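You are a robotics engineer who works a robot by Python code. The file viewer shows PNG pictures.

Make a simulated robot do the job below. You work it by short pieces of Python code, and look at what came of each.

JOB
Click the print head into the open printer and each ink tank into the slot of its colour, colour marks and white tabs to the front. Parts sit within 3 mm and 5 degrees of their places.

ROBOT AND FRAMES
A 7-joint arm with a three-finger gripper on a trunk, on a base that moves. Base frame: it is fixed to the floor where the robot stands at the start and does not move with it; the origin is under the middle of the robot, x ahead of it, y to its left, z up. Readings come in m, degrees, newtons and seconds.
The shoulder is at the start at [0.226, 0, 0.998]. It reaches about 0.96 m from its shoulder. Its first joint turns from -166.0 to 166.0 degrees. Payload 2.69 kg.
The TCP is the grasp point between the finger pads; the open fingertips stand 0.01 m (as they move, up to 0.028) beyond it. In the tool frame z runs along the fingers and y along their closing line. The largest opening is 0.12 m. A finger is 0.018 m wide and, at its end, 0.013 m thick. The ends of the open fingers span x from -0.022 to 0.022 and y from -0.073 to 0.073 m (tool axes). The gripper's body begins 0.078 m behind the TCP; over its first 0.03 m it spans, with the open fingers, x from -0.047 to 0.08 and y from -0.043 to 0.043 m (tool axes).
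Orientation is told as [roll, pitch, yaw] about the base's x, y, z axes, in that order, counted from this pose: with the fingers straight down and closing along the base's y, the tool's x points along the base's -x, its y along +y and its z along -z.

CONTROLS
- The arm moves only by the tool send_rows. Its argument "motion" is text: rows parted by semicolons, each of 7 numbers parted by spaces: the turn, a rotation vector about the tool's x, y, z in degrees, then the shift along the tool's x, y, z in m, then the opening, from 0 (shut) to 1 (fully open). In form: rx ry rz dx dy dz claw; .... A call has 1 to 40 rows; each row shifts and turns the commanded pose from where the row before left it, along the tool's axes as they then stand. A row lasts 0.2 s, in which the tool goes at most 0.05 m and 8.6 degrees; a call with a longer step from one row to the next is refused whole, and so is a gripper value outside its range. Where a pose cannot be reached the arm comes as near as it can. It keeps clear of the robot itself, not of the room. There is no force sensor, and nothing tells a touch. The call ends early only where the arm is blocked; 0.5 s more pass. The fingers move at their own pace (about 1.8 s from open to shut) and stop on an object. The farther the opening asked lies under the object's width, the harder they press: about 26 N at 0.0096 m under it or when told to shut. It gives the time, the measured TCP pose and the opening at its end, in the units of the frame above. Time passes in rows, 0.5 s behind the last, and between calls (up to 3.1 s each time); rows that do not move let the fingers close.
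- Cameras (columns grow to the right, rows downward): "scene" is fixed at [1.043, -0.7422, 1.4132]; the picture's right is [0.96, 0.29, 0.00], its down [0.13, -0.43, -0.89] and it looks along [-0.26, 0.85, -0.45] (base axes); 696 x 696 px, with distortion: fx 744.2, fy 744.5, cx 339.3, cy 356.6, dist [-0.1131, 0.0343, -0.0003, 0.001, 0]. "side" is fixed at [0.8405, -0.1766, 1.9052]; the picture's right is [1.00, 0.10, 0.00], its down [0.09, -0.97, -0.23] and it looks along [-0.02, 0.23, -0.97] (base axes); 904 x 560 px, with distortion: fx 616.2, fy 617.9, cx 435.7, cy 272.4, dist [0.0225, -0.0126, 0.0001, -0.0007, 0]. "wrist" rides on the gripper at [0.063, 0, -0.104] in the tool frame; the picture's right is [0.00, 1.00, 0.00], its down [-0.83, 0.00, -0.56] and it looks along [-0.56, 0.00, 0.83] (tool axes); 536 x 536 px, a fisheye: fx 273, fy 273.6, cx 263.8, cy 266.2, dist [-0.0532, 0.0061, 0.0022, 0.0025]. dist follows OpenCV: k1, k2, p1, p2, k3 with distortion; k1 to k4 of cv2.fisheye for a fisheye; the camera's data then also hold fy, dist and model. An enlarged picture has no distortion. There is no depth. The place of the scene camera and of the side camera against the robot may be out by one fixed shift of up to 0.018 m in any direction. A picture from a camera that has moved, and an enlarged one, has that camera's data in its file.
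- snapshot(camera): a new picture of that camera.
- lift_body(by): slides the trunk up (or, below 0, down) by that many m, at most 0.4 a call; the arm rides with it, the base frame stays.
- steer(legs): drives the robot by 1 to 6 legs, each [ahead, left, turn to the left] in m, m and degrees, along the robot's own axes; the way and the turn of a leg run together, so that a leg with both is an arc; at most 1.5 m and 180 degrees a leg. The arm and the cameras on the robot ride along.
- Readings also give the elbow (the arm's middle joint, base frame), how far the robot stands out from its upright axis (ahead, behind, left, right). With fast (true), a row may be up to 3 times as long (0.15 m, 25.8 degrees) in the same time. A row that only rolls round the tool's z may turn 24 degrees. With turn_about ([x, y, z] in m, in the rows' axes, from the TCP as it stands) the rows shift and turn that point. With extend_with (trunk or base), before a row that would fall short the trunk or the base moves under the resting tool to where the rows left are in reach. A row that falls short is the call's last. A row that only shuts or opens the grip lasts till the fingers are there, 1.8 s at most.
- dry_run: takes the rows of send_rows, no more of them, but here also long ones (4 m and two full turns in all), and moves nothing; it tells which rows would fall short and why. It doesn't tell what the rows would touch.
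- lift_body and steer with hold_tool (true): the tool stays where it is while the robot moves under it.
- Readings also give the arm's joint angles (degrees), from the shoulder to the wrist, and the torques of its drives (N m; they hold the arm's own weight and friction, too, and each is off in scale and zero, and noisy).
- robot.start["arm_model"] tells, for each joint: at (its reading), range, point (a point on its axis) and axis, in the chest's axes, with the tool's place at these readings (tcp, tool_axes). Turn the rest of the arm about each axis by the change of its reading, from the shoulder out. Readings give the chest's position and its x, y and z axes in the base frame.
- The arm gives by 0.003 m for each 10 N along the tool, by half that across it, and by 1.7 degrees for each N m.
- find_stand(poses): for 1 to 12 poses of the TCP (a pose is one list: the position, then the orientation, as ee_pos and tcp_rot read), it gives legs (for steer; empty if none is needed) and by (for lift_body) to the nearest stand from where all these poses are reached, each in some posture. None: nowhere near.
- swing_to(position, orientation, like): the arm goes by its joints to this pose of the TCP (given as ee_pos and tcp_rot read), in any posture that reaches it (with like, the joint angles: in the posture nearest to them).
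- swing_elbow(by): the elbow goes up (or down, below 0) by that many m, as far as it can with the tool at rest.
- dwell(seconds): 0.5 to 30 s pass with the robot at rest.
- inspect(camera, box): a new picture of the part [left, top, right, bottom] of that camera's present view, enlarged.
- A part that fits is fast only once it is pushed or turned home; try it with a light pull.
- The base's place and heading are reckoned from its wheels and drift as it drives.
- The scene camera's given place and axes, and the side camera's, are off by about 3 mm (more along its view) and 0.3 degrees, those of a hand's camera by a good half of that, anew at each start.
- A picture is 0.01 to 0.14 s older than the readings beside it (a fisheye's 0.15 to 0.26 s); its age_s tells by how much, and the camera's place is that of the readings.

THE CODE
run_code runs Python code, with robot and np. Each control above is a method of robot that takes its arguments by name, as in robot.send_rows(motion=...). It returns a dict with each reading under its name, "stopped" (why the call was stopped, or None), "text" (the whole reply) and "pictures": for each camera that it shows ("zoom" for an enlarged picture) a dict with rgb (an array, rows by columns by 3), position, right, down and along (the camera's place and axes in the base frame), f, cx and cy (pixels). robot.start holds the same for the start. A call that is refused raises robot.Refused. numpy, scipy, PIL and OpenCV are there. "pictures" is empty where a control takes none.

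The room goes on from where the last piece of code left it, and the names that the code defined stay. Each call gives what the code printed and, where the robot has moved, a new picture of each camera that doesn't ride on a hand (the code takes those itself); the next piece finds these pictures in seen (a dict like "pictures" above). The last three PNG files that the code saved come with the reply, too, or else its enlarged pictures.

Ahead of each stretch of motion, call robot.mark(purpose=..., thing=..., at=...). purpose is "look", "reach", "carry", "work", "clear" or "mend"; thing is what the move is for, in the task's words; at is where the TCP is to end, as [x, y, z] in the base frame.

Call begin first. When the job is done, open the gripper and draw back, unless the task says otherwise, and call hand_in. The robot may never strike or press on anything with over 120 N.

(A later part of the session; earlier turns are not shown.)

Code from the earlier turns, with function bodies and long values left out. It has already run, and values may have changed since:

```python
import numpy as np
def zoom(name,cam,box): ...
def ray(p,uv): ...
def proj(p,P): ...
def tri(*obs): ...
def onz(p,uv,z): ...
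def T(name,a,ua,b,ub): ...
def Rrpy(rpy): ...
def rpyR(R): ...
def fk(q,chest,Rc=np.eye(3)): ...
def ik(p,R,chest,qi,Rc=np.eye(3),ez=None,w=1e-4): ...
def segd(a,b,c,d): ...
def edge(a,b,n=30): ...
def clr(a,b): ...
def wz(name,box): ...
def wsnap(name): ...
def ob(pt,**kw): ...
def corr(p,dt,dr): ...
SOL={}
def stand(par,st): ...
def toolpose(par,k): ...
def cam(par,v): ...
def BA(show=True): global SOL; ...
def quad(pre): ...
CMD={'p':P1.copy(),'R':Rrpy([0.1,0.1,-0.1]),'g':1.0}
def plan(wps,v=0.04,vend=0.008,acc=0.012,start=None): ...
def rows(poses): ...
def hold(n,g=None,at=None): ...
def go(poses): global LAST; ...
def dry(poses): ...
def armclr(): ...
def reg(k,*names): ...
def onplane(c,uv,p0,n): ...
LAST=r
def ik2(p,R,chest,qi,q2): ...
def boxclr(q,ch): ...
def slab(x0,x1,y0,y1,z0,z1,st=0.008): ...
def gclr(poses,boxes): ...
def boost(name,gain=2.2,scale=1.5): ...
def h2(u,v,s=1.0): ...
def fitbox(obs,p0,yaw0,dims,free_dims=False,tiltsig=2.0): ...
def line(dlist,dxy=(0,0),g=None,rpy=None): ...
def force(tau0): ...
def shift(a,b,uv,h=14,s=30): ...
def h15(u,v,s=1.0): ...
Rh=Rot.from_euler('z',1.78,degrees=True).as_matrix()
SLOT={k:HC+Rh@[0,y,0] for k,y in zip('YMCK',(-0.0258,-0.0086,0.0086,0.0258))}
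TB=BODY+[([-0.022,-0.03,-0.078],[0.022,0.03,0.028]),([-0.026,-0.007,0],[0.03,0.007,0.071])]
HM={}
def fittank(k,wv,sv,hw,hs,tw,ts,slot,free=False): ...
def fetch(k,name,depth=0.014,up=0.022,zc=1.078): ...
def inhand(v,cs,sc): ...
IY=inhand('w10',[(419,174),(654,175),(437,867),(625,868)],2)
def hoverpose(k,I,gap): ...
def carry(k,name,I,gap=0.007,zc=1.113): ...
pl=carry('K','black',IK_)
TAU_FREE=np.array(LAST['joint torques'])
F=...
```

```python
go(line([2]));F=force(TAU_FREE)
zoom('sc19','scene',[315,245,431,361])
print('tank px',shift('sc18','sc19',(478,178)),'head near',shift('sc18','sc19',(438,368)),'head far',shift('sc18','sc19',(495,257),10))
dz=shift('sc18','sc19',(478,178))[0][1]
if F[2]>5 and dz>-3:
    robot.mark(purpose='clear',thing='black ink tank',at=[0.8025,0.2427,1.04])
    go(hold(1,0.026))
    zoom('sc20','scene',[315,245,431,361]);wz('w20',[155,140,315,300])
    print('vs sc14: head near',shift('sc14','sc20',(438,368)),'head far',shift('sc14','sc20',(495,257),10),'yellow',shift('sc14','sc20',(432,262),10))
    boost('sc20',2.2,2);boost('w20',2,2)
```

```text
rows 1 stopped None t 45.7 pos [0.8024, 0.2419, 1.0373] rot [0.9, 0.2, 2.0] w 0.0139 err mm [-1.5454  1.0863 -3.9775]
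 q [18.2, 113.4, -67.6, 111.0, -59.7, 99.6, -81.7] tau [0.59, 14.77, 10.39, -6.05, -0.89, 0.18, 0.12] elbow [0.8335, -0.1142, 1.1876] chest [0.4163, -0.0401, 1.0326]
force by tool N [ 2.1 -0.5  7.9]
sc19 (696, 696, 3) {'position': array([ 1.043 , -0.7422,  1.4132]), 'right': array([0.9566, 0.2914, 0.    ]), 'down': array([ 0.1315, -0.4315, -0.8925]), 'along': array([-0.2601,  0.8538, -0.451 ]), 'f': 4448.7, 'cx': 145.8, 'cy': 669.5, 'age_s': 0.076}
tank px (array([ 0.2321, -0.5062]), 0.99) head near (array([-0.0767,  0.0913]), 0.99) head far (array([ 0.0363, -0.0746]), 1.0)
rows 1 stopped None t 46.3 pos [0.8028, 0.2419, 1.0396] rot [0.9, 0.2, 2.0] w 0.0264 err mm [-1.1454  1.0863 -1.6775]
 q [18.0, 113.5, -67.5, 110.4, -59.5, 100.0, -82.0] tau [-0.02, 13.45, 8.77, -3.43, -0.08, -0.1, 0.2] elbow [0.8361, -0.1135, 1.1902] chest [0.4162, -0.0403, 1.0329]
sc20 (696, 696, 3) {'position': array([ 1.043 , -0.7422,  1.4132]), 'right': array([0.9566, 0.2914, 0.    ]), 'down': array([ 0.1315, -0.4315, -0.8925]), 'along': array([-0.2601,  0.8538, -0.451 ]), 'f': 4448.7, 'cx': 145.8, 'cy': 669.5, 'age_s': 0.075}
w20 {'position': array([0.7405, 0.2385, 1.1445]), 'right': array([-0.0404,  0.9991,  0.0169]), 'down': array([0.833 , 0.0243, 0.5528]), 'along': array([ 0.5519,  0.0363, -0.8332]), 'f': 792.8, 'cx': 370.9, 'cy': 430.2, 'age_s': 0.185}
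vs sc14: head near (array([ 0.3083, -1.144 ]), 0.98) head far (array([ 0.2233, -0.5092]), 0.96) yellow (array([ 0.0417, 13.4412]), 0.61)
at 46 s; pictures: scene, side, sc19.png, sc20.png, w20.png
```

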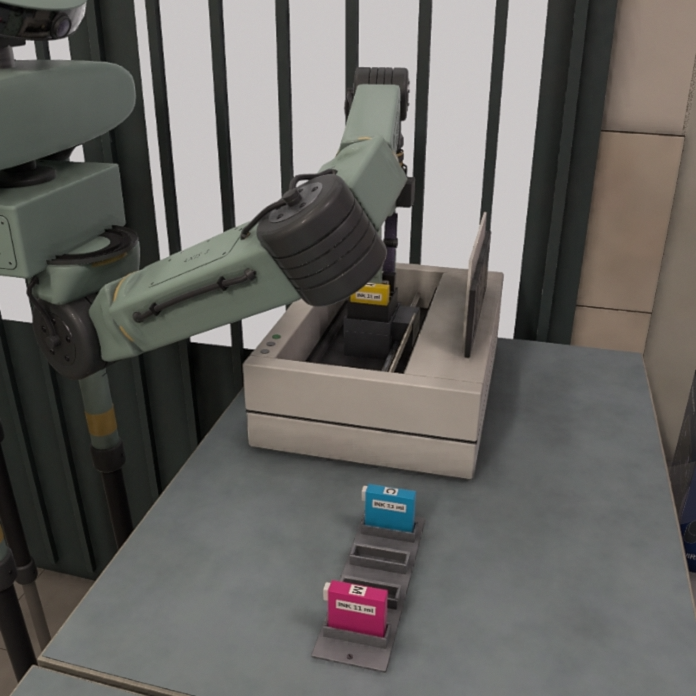

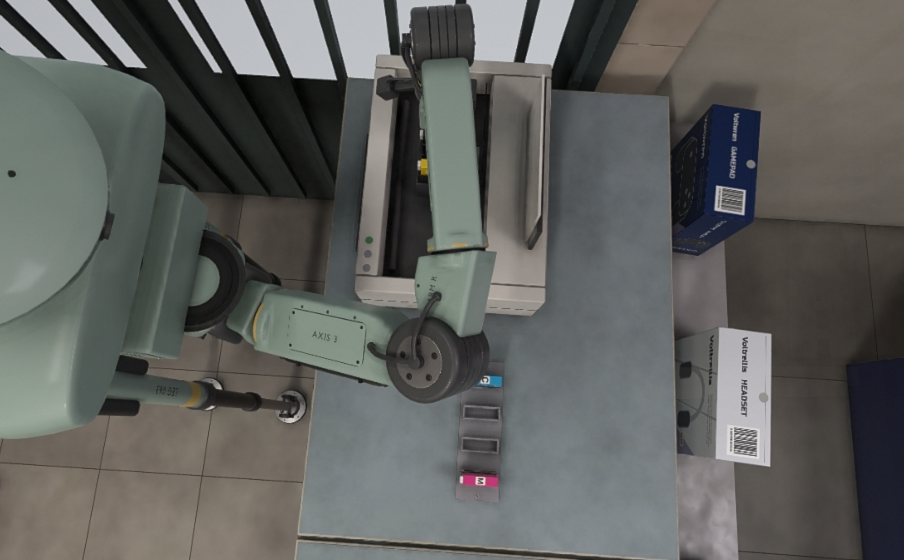

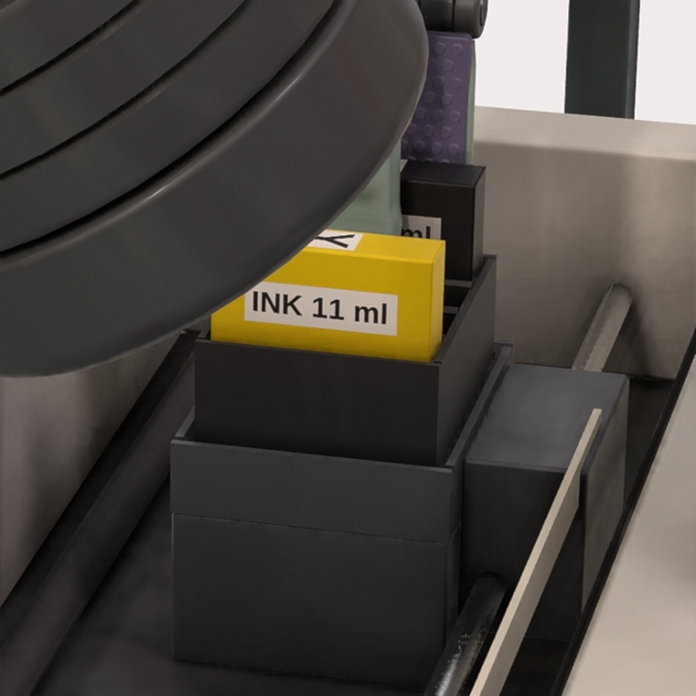

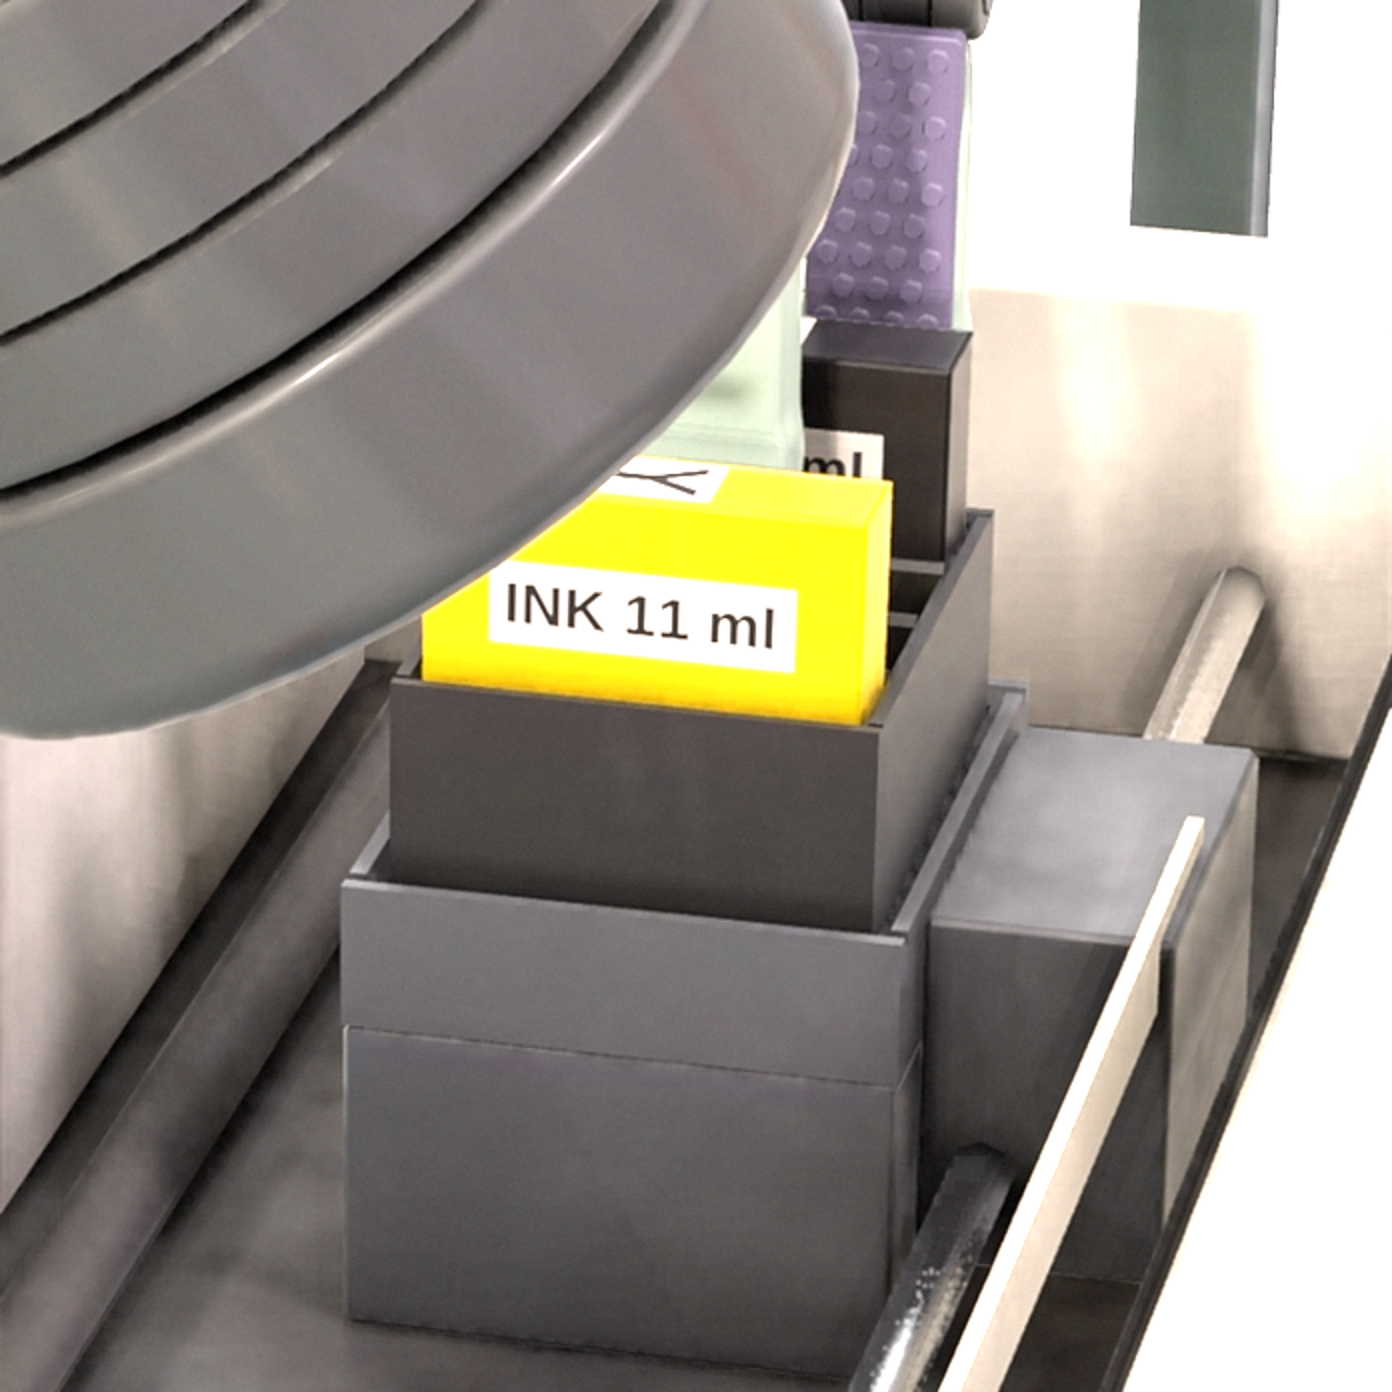

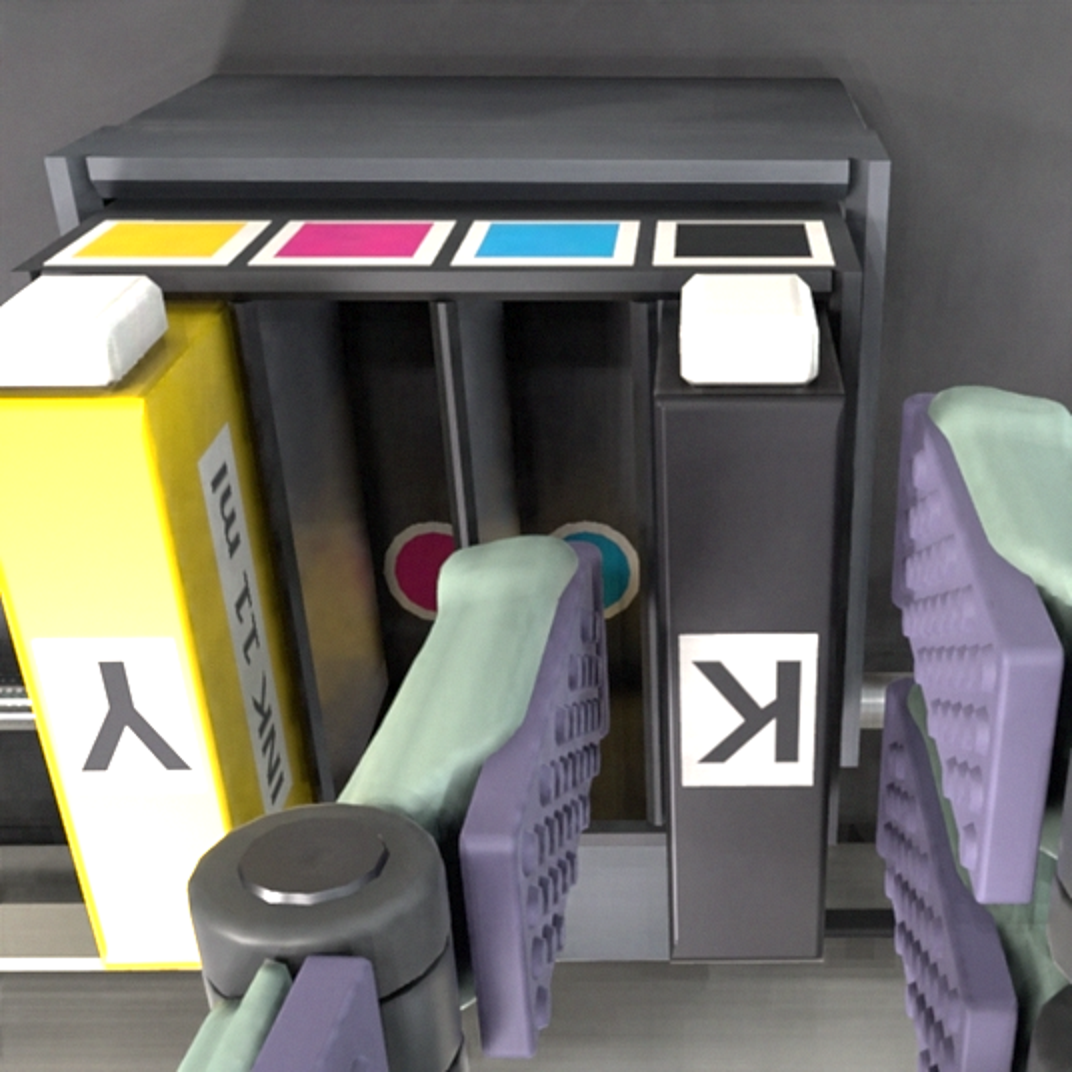

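```python
go(fetch('M','magenta',depth=0.0085,up=0.025))
wz('w21',[195,150,335,290]);zoom('sc21','scene',[275,500,435,660]);zoom('side21','side',[395,110,490,205]);boost('w21',1.4,1.5);boost('side21',1.8,1.2)
```

```text
rows 20 stopped None t 51.4 pos [0.9134, -0.2652, 0.9383] rot [-0.1, 0.0, 1.8] w 0.014 err mm [-1.946   0.5931 -1.5   ]
 q [85.1, 100.9, -76.5, 108.9, -75.3, 99.1, -155.5] tau [0.03, 15.67, 9.59, -1.87, 0.01, 0.02, 0.19] elbow [0.5795, -0.3887, 1.1093] chest [0.4162, -0.0403, 1.0322]
w21 {'position': array([ 0.8499, -0.2664,  1.0415]), 'right': array([-0.0327,  0.9994, -0.0035]), 'down': array([0.8306, 0.0291, 0.5561]), 'along': array([ 0.5559,  0.0153, -0.831 ]), 'f': 943.0, 'cx': 262.9, 'cy': 447.6, 'age_s': 0.21}
sc21 (696, 696, 3) {'position': array([ 1.043 , -0.7422,  1.4132]), 'right': array([0.9566, 0.2914, 0.    ]), 'down': array([ 0.1315, -0.4315, -0.8925]), 'along': array([-0.2601,  0.8538, -0.451 ]), 'f': 3127.8, 'cx': 280.9, 'cy': -605.1, 'age_s': 0.1}
side21 (564, 904, 3) {'position': array([ 0.8405, -0.1766,  1.9052]), 'right': array([0.9953, 0.0972, 0.    ]), 'down': array([ 0.0946, -0.969 , -0.228 ]), 'along': array([-0.0222,  0.2269, -0.9737]), 'f': 3674.7, 'cx': 411.4, 'cy': 964.6, 'age_s': 0.087}
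at 51 s; pictures: scene, side, sc21.png, w21.png, side21.png
```

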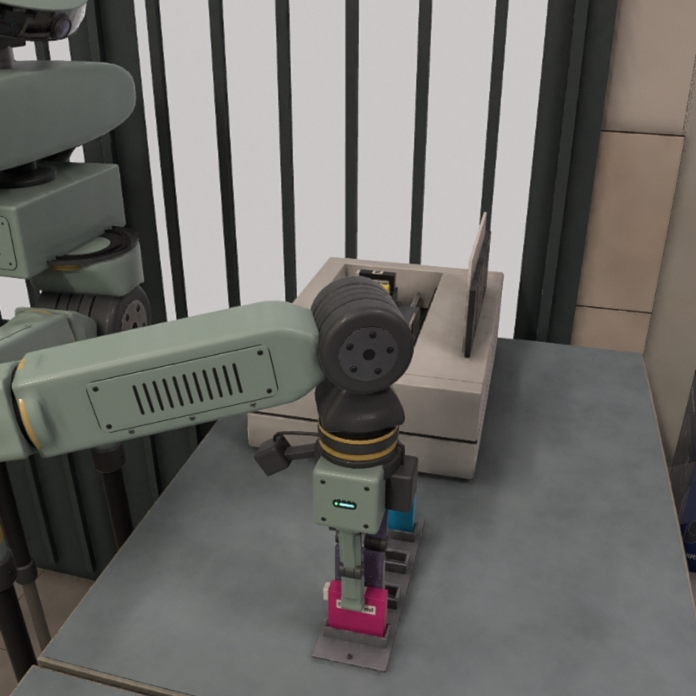

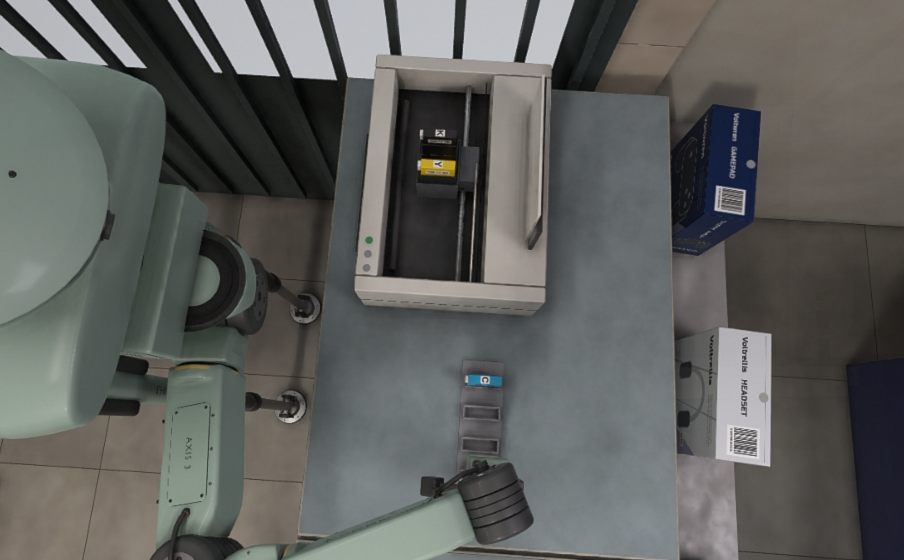

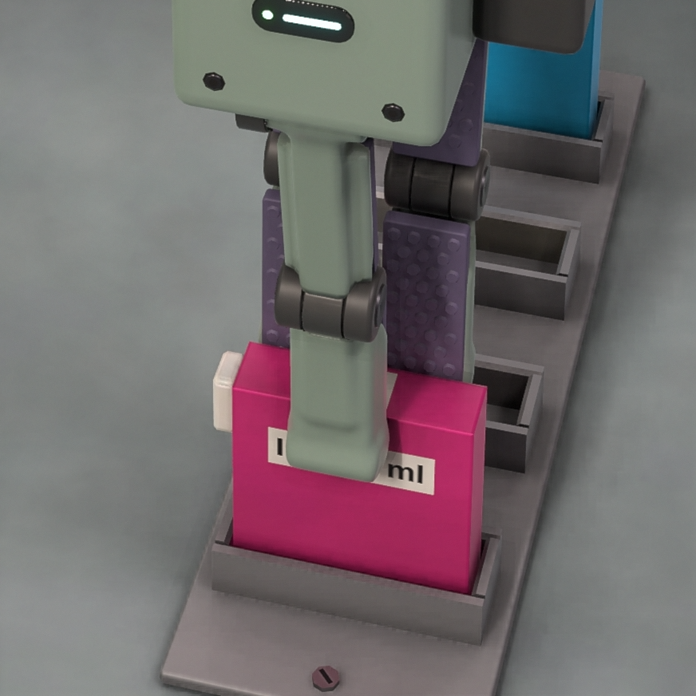

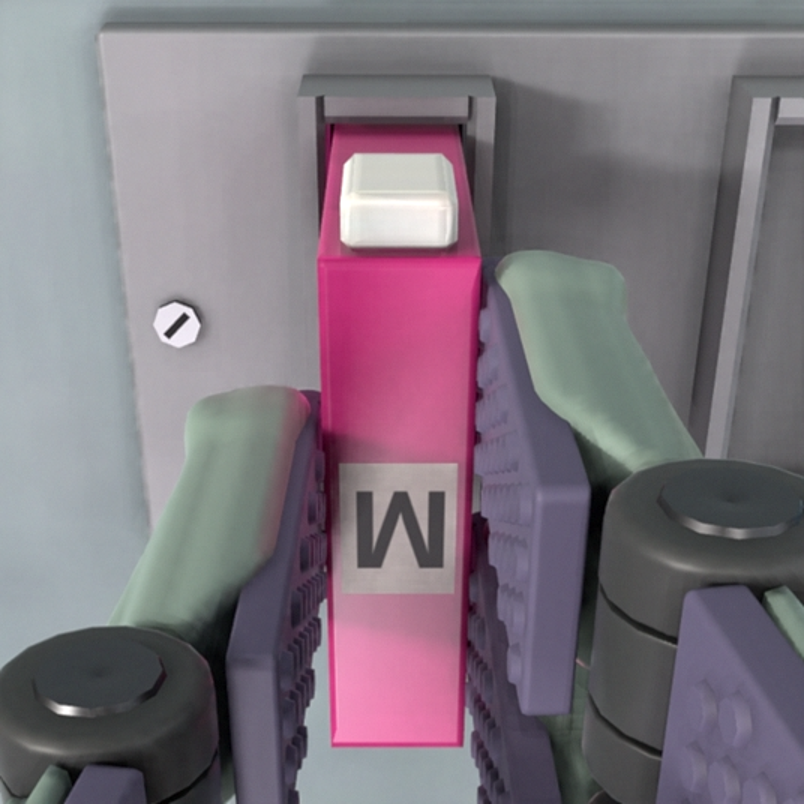

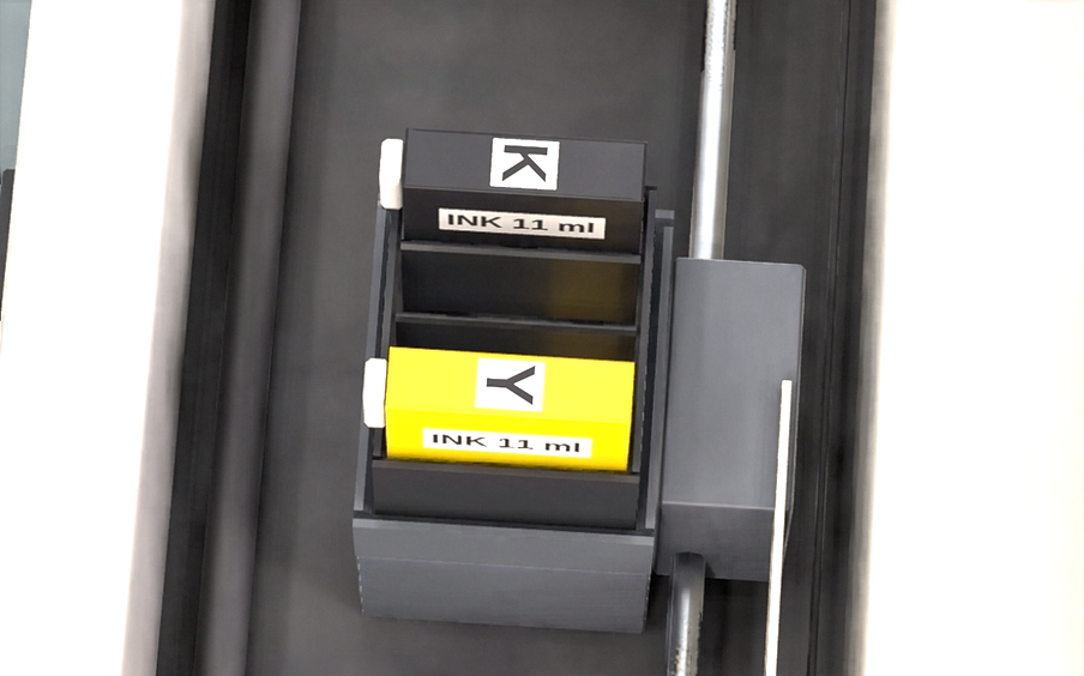

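```python
IM=inhand('w21',[(318,259),(481,259),(332,745),(463,746)],1.5)
YN=np.array([0.8069,0.1904,1.083])
def carry(k,name,I,gap=0.029,zc=1.118):
    g=CMD['p'];Hh=hoverpose(k,I,gap);zc=zc+I[2]-IY[2];print('hover',Hh)
    robot.mark(purpose='carry',thing=name+' ink tank',at=[float(SLOT[k][0]),float(SLOT[k][1]),1.056])
    return plan([([g[0],g[1],g[2]+0.035],[0,0,1.9]),([g[0]-0.006,g[1]+0.014,1.03],),([0.872,max(-0.07,g[1]+0.075),1.092],),([0.824,0.10,zc+0.002],),([Hh[0]+0.0008,Hh[1]-0.012,zc-0.004],),(Hh,[0.4,0,2.0])],v=0.045)
pl=carry('M','magenta',IM)
for p,R,g in pl[-6:]:print(p)
print(gclr(pl,TB));dry(pl)
go(pl);TAU_FREE=np.array(LAST['joint torques'])
wz('w22',[200,135,340,275]);zoom('sc22','scene',[315,220,431,336]);reg('p22','w22','sc22');boost('w22',1.6,2);boost('sc22',1.6,2)
```

```text
w21 top centre in tool mm [-1.4113  0.526  19.1214] pitch,yaw [-0.042  -0.0117] res 0.4
hover [0.8043 0.2077 1.1062]
[0.823  0.1043 1.1257]
[0.8149 0.1399 1.1249]
[0.809  0.1687 1.1231]
[0.8056 0.1906 1.1206]
[0.8046 0.2031 1.1131]
[0.8043 0.2077 1.1062]
[219. 225. 223. 198. 162. 127.  95.  61.  47.  57.  69.  76.  79.  81.  80.  73.  68.]
17 every row is in reach
rows 17 stopped None t 55.3 pos [0.8037, 0.21, 1.1034] rot [0.4, 0.0, 1.6] w 0.014 err mm [-0.6195  2.2924 -2.7876]
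 q [22.0, 117.1, -60.3, 106.4, -54.0, 106.8, -84.5] tau [0.41, 12.62, 8.17, -4.44, 0.1, -0.06, 0.09] elbow [0.8171, -0.1303, 1.2155] chest [0.4164, -0.0421, 1.0343]
w22 {'position': array([0.7405, 0.2064, 1.2076]), 'right': array([-0.0322,  0.9994,  0.0049]), 'down': array([0.8304, 0.024 , 0.5566]), 'along': array([ 0.5562,  0.0221, -0.8307]), 'f': 921.3, 'cx': 242.7, 'cy': 504.2, 'age_s': 0.187}
sc22 (696, 696, 3) {'position': array([ 1.043 , -0.7422,  1.4132]), 'right': array([0.9566, 0.2914, 0.    ]), 'down': array([ 0.1315, -0.4315, -0.8925]), 'along': array([-0.2601,  0.8538, -0.451 ]), 'f': 4442.1, 'cx': 145.9, 'cy': 818.9, 'age_s': 0.076}
at 55 s; pictures: scene, side, w22.png, sc22.png
```

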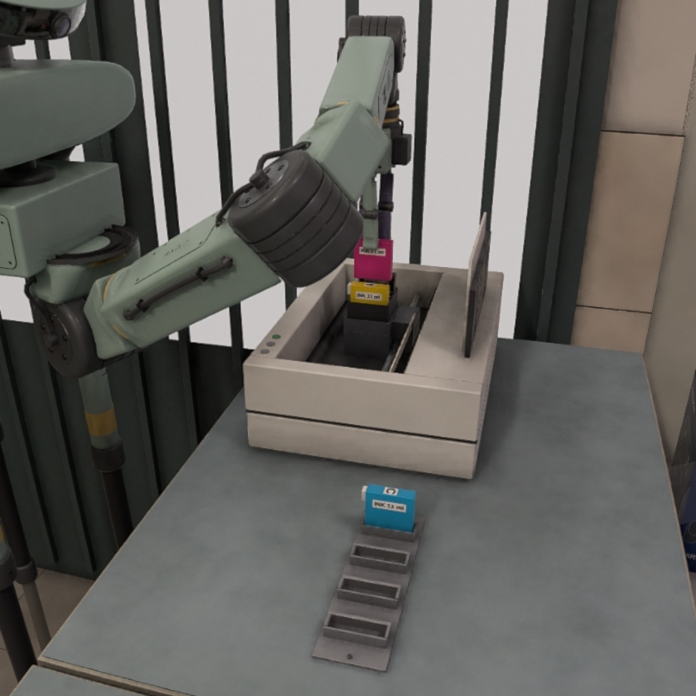

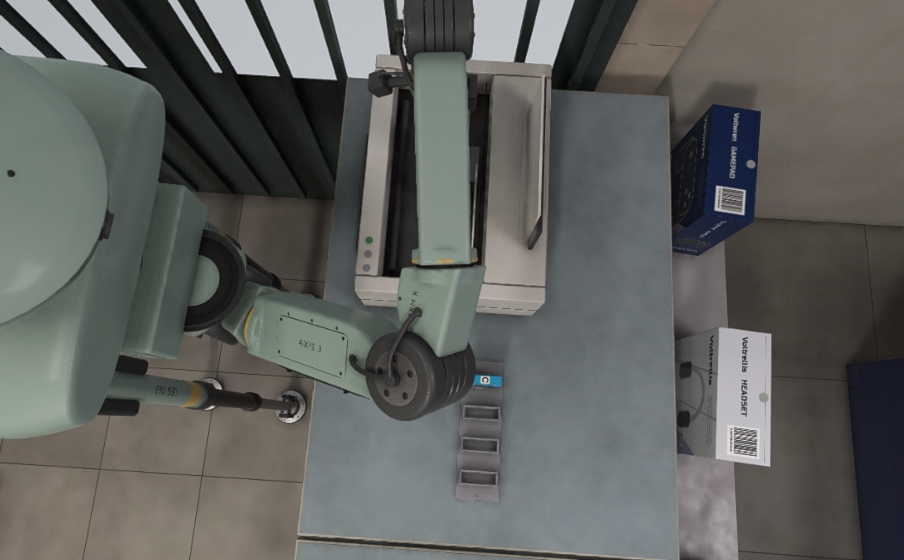

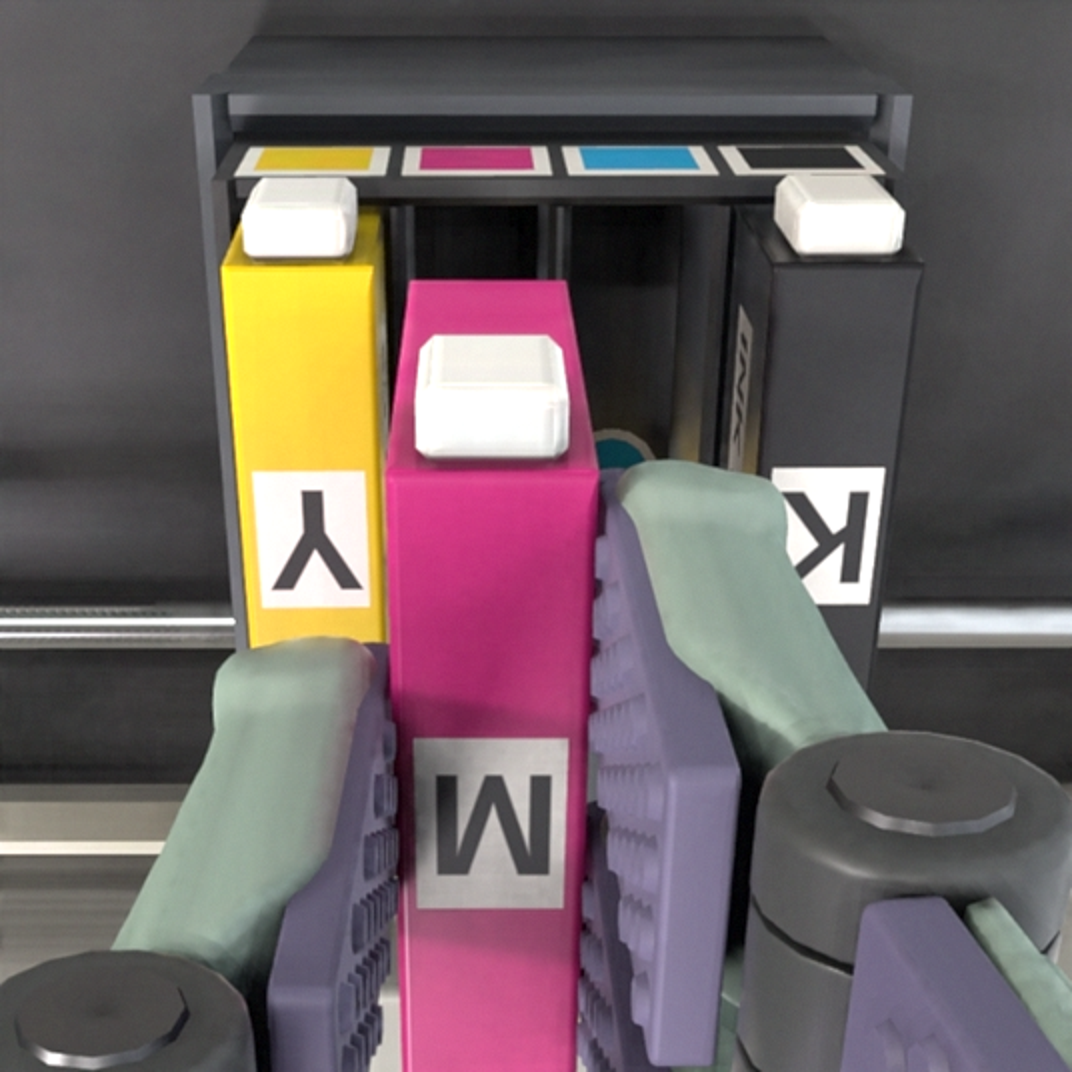

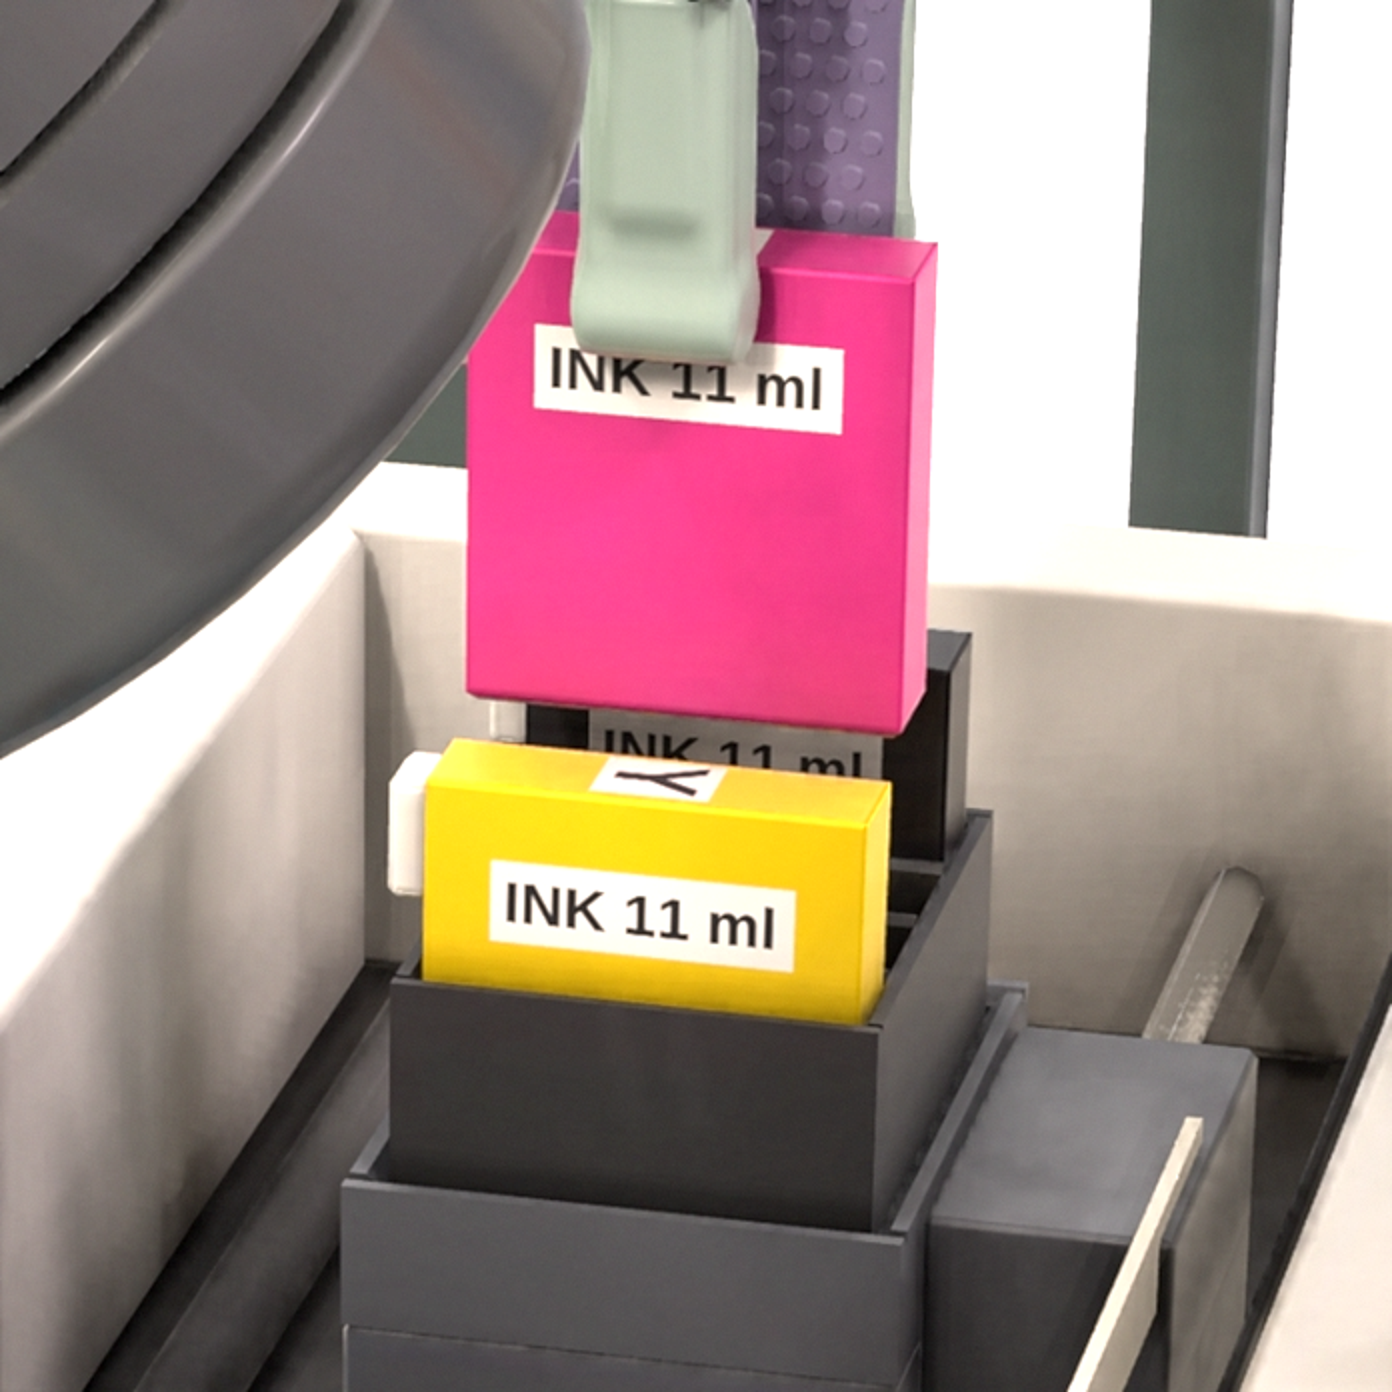

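```python
x,dB=fittank('p22','w22','sc22',dict(Y0=(234,176),Y1=(386,176),M0=(401,176),M1=(552,176),C0=(568,176),C1=(719,175),K0=(735,175),K1=(886,174),D1=(403,206),D2=(561,206),nf=(214,180),ff=(907,178)),
 dict(nf=(391,984),nb=(877,1034),fb=(992,811)),
 {(-1,-1,0):(387,470),(-1,1,0):(598,470),(-1,-1,1):(410,280),(-1,1,1):(566,280)},
 {(1,-1,0):(914,281),(1,1,0):(938,243),(-1,-1,1):(467,694),(1,-1,1):(901,736),(1,1,1):(925,692)},'M')
cs=cam(SOL,'sc22')
for n,uv,k,dy in[('Y',(867,825),'Y',-0.007),('Y',(892,783),'Y',0.007),('K',(951,671),'K',-0.007),('K',(972,633),'K',0.007)]:
    print(n,(onplane(cs,h2(*uv)[:2],SLOT[k]+Rh@[0,dy,0],Rh[:,1])-SLOT[k])*1000)
```

```text
res max 5.6 pose corr [-0.7863 -1.7496  2.3124  1.4879  1.2306 -0.1173] dims [0.0518 0.014  0.055 ] rpy [0.1301 0.1454 1.6852]
top-slot mm [ 0.8634  0.7488 83.5293] bottom-slot mm [ 0.7203  0.8696 28.5333]
Y [26.8452 -6.1691 24.4858]
Y [26.5104  7.8272 24.288 ]
K [26.5574 -6.1781 24.1971]
K [25.9796  7.8107 23.9122]
at 55 s; pictures: none, as the robot has not moved
```

```python
robot.mark(purpose='carry',thing='magenta ink tank',at=[0.8036,0.2083,1.056])
go(line([-4,-8,-9,-8,-7,-6,-4,-2.6],(-0.4,-0.6)));F=force(TAU_FREE)
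zoom('sc23','scene',[315,240,431,356]);boost('sc23',1.6,1.5)
if F[2]>-6:
    go(hold(1,0.021))
    wz('w24',[200,135,340,275]);zoom('sc24','scene',[315,240,431,356]);reg('p24','w24','sc24');boost('w24',1.6,2);boost('sc24',1.6,2)
```

```text
rows 8 stopped None t 57.2 pos [0.8025, 0.2094, 1.0565] rot [0.0, -0.1, 1.7] w 0.014 err mm [-1.4195  2.2924 -1.0876]
 q [22.9, 113.8, -63.6, 112.4, -57.3, 102.9, -82.7] tau [-1.03, 11.37, 7.44, -3.34, 0.21, -0.88, 0.2] elbow [0.8291, -0.1414, 1.1935] chest [0.4163, -0.0423, 1.0343]
force by tool N [-1.7  3.6 -5. ]
sc23 (696, 696, 3) {'position': array([ 1.043 , -0.7422,  1.4132]), 'right': array([0.9566, 0.2914, 0.    ]), 'down': array([ 0.1315, -0.4315, -0.8925]), 'along': array([-0.2601,  0.8538, -0.451 ]), 'f': 4448.7, 'cx': 145.8, 'cy': 699.5, 'age_s': 0.073}
rows 1 stopped None t 57.7 pos [0.8017, 0.2089, 1.055] rot [0.4, 0.0, 1.7] w 0.0213 err mm [-2.2195  1.7924 -2.5876]
 q [23.0, 113.6, -63.5, 112.7, -57.4, 102.5, -82.7] tau [0.32, 12.06, 8.23, -3.97, 0.05, -0.1, 0.11] elbow [0.8288, -0.1415, 1.1947] chest [0.4164, -0.042, 1.0342]
w24 {'position': array([0.7378, 0.206 , 1.1596]), 'right': array([-0.033 ,  0.9994,  0.0059]), 'down': array([0.8304, 0.0241, 0.5567]), 'along': array([ 0.5562,  0.0232, -0.8307]), 'f': 921.3, 'cx': 242.7, 'cy': 504.2, 'age_s': 0.199}
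sc24 (696, 696, 3) {'position': array([ 1.043 , -0.7422,  1.4132]), 'right': array([0.9566, 0.2914, 0.    ]), 'down': array([ 0.1315, -0.4315, -0.8925]), 'along': array([-0.2601,  0.8538, -0.451 ]), 'f': 4448.7, 'cx': 145.8, 'cy': 699.5, 'age_s': 0.089}
at 58 s; pictures: scene, side, sc23.png, w24.png, sc24.png
```

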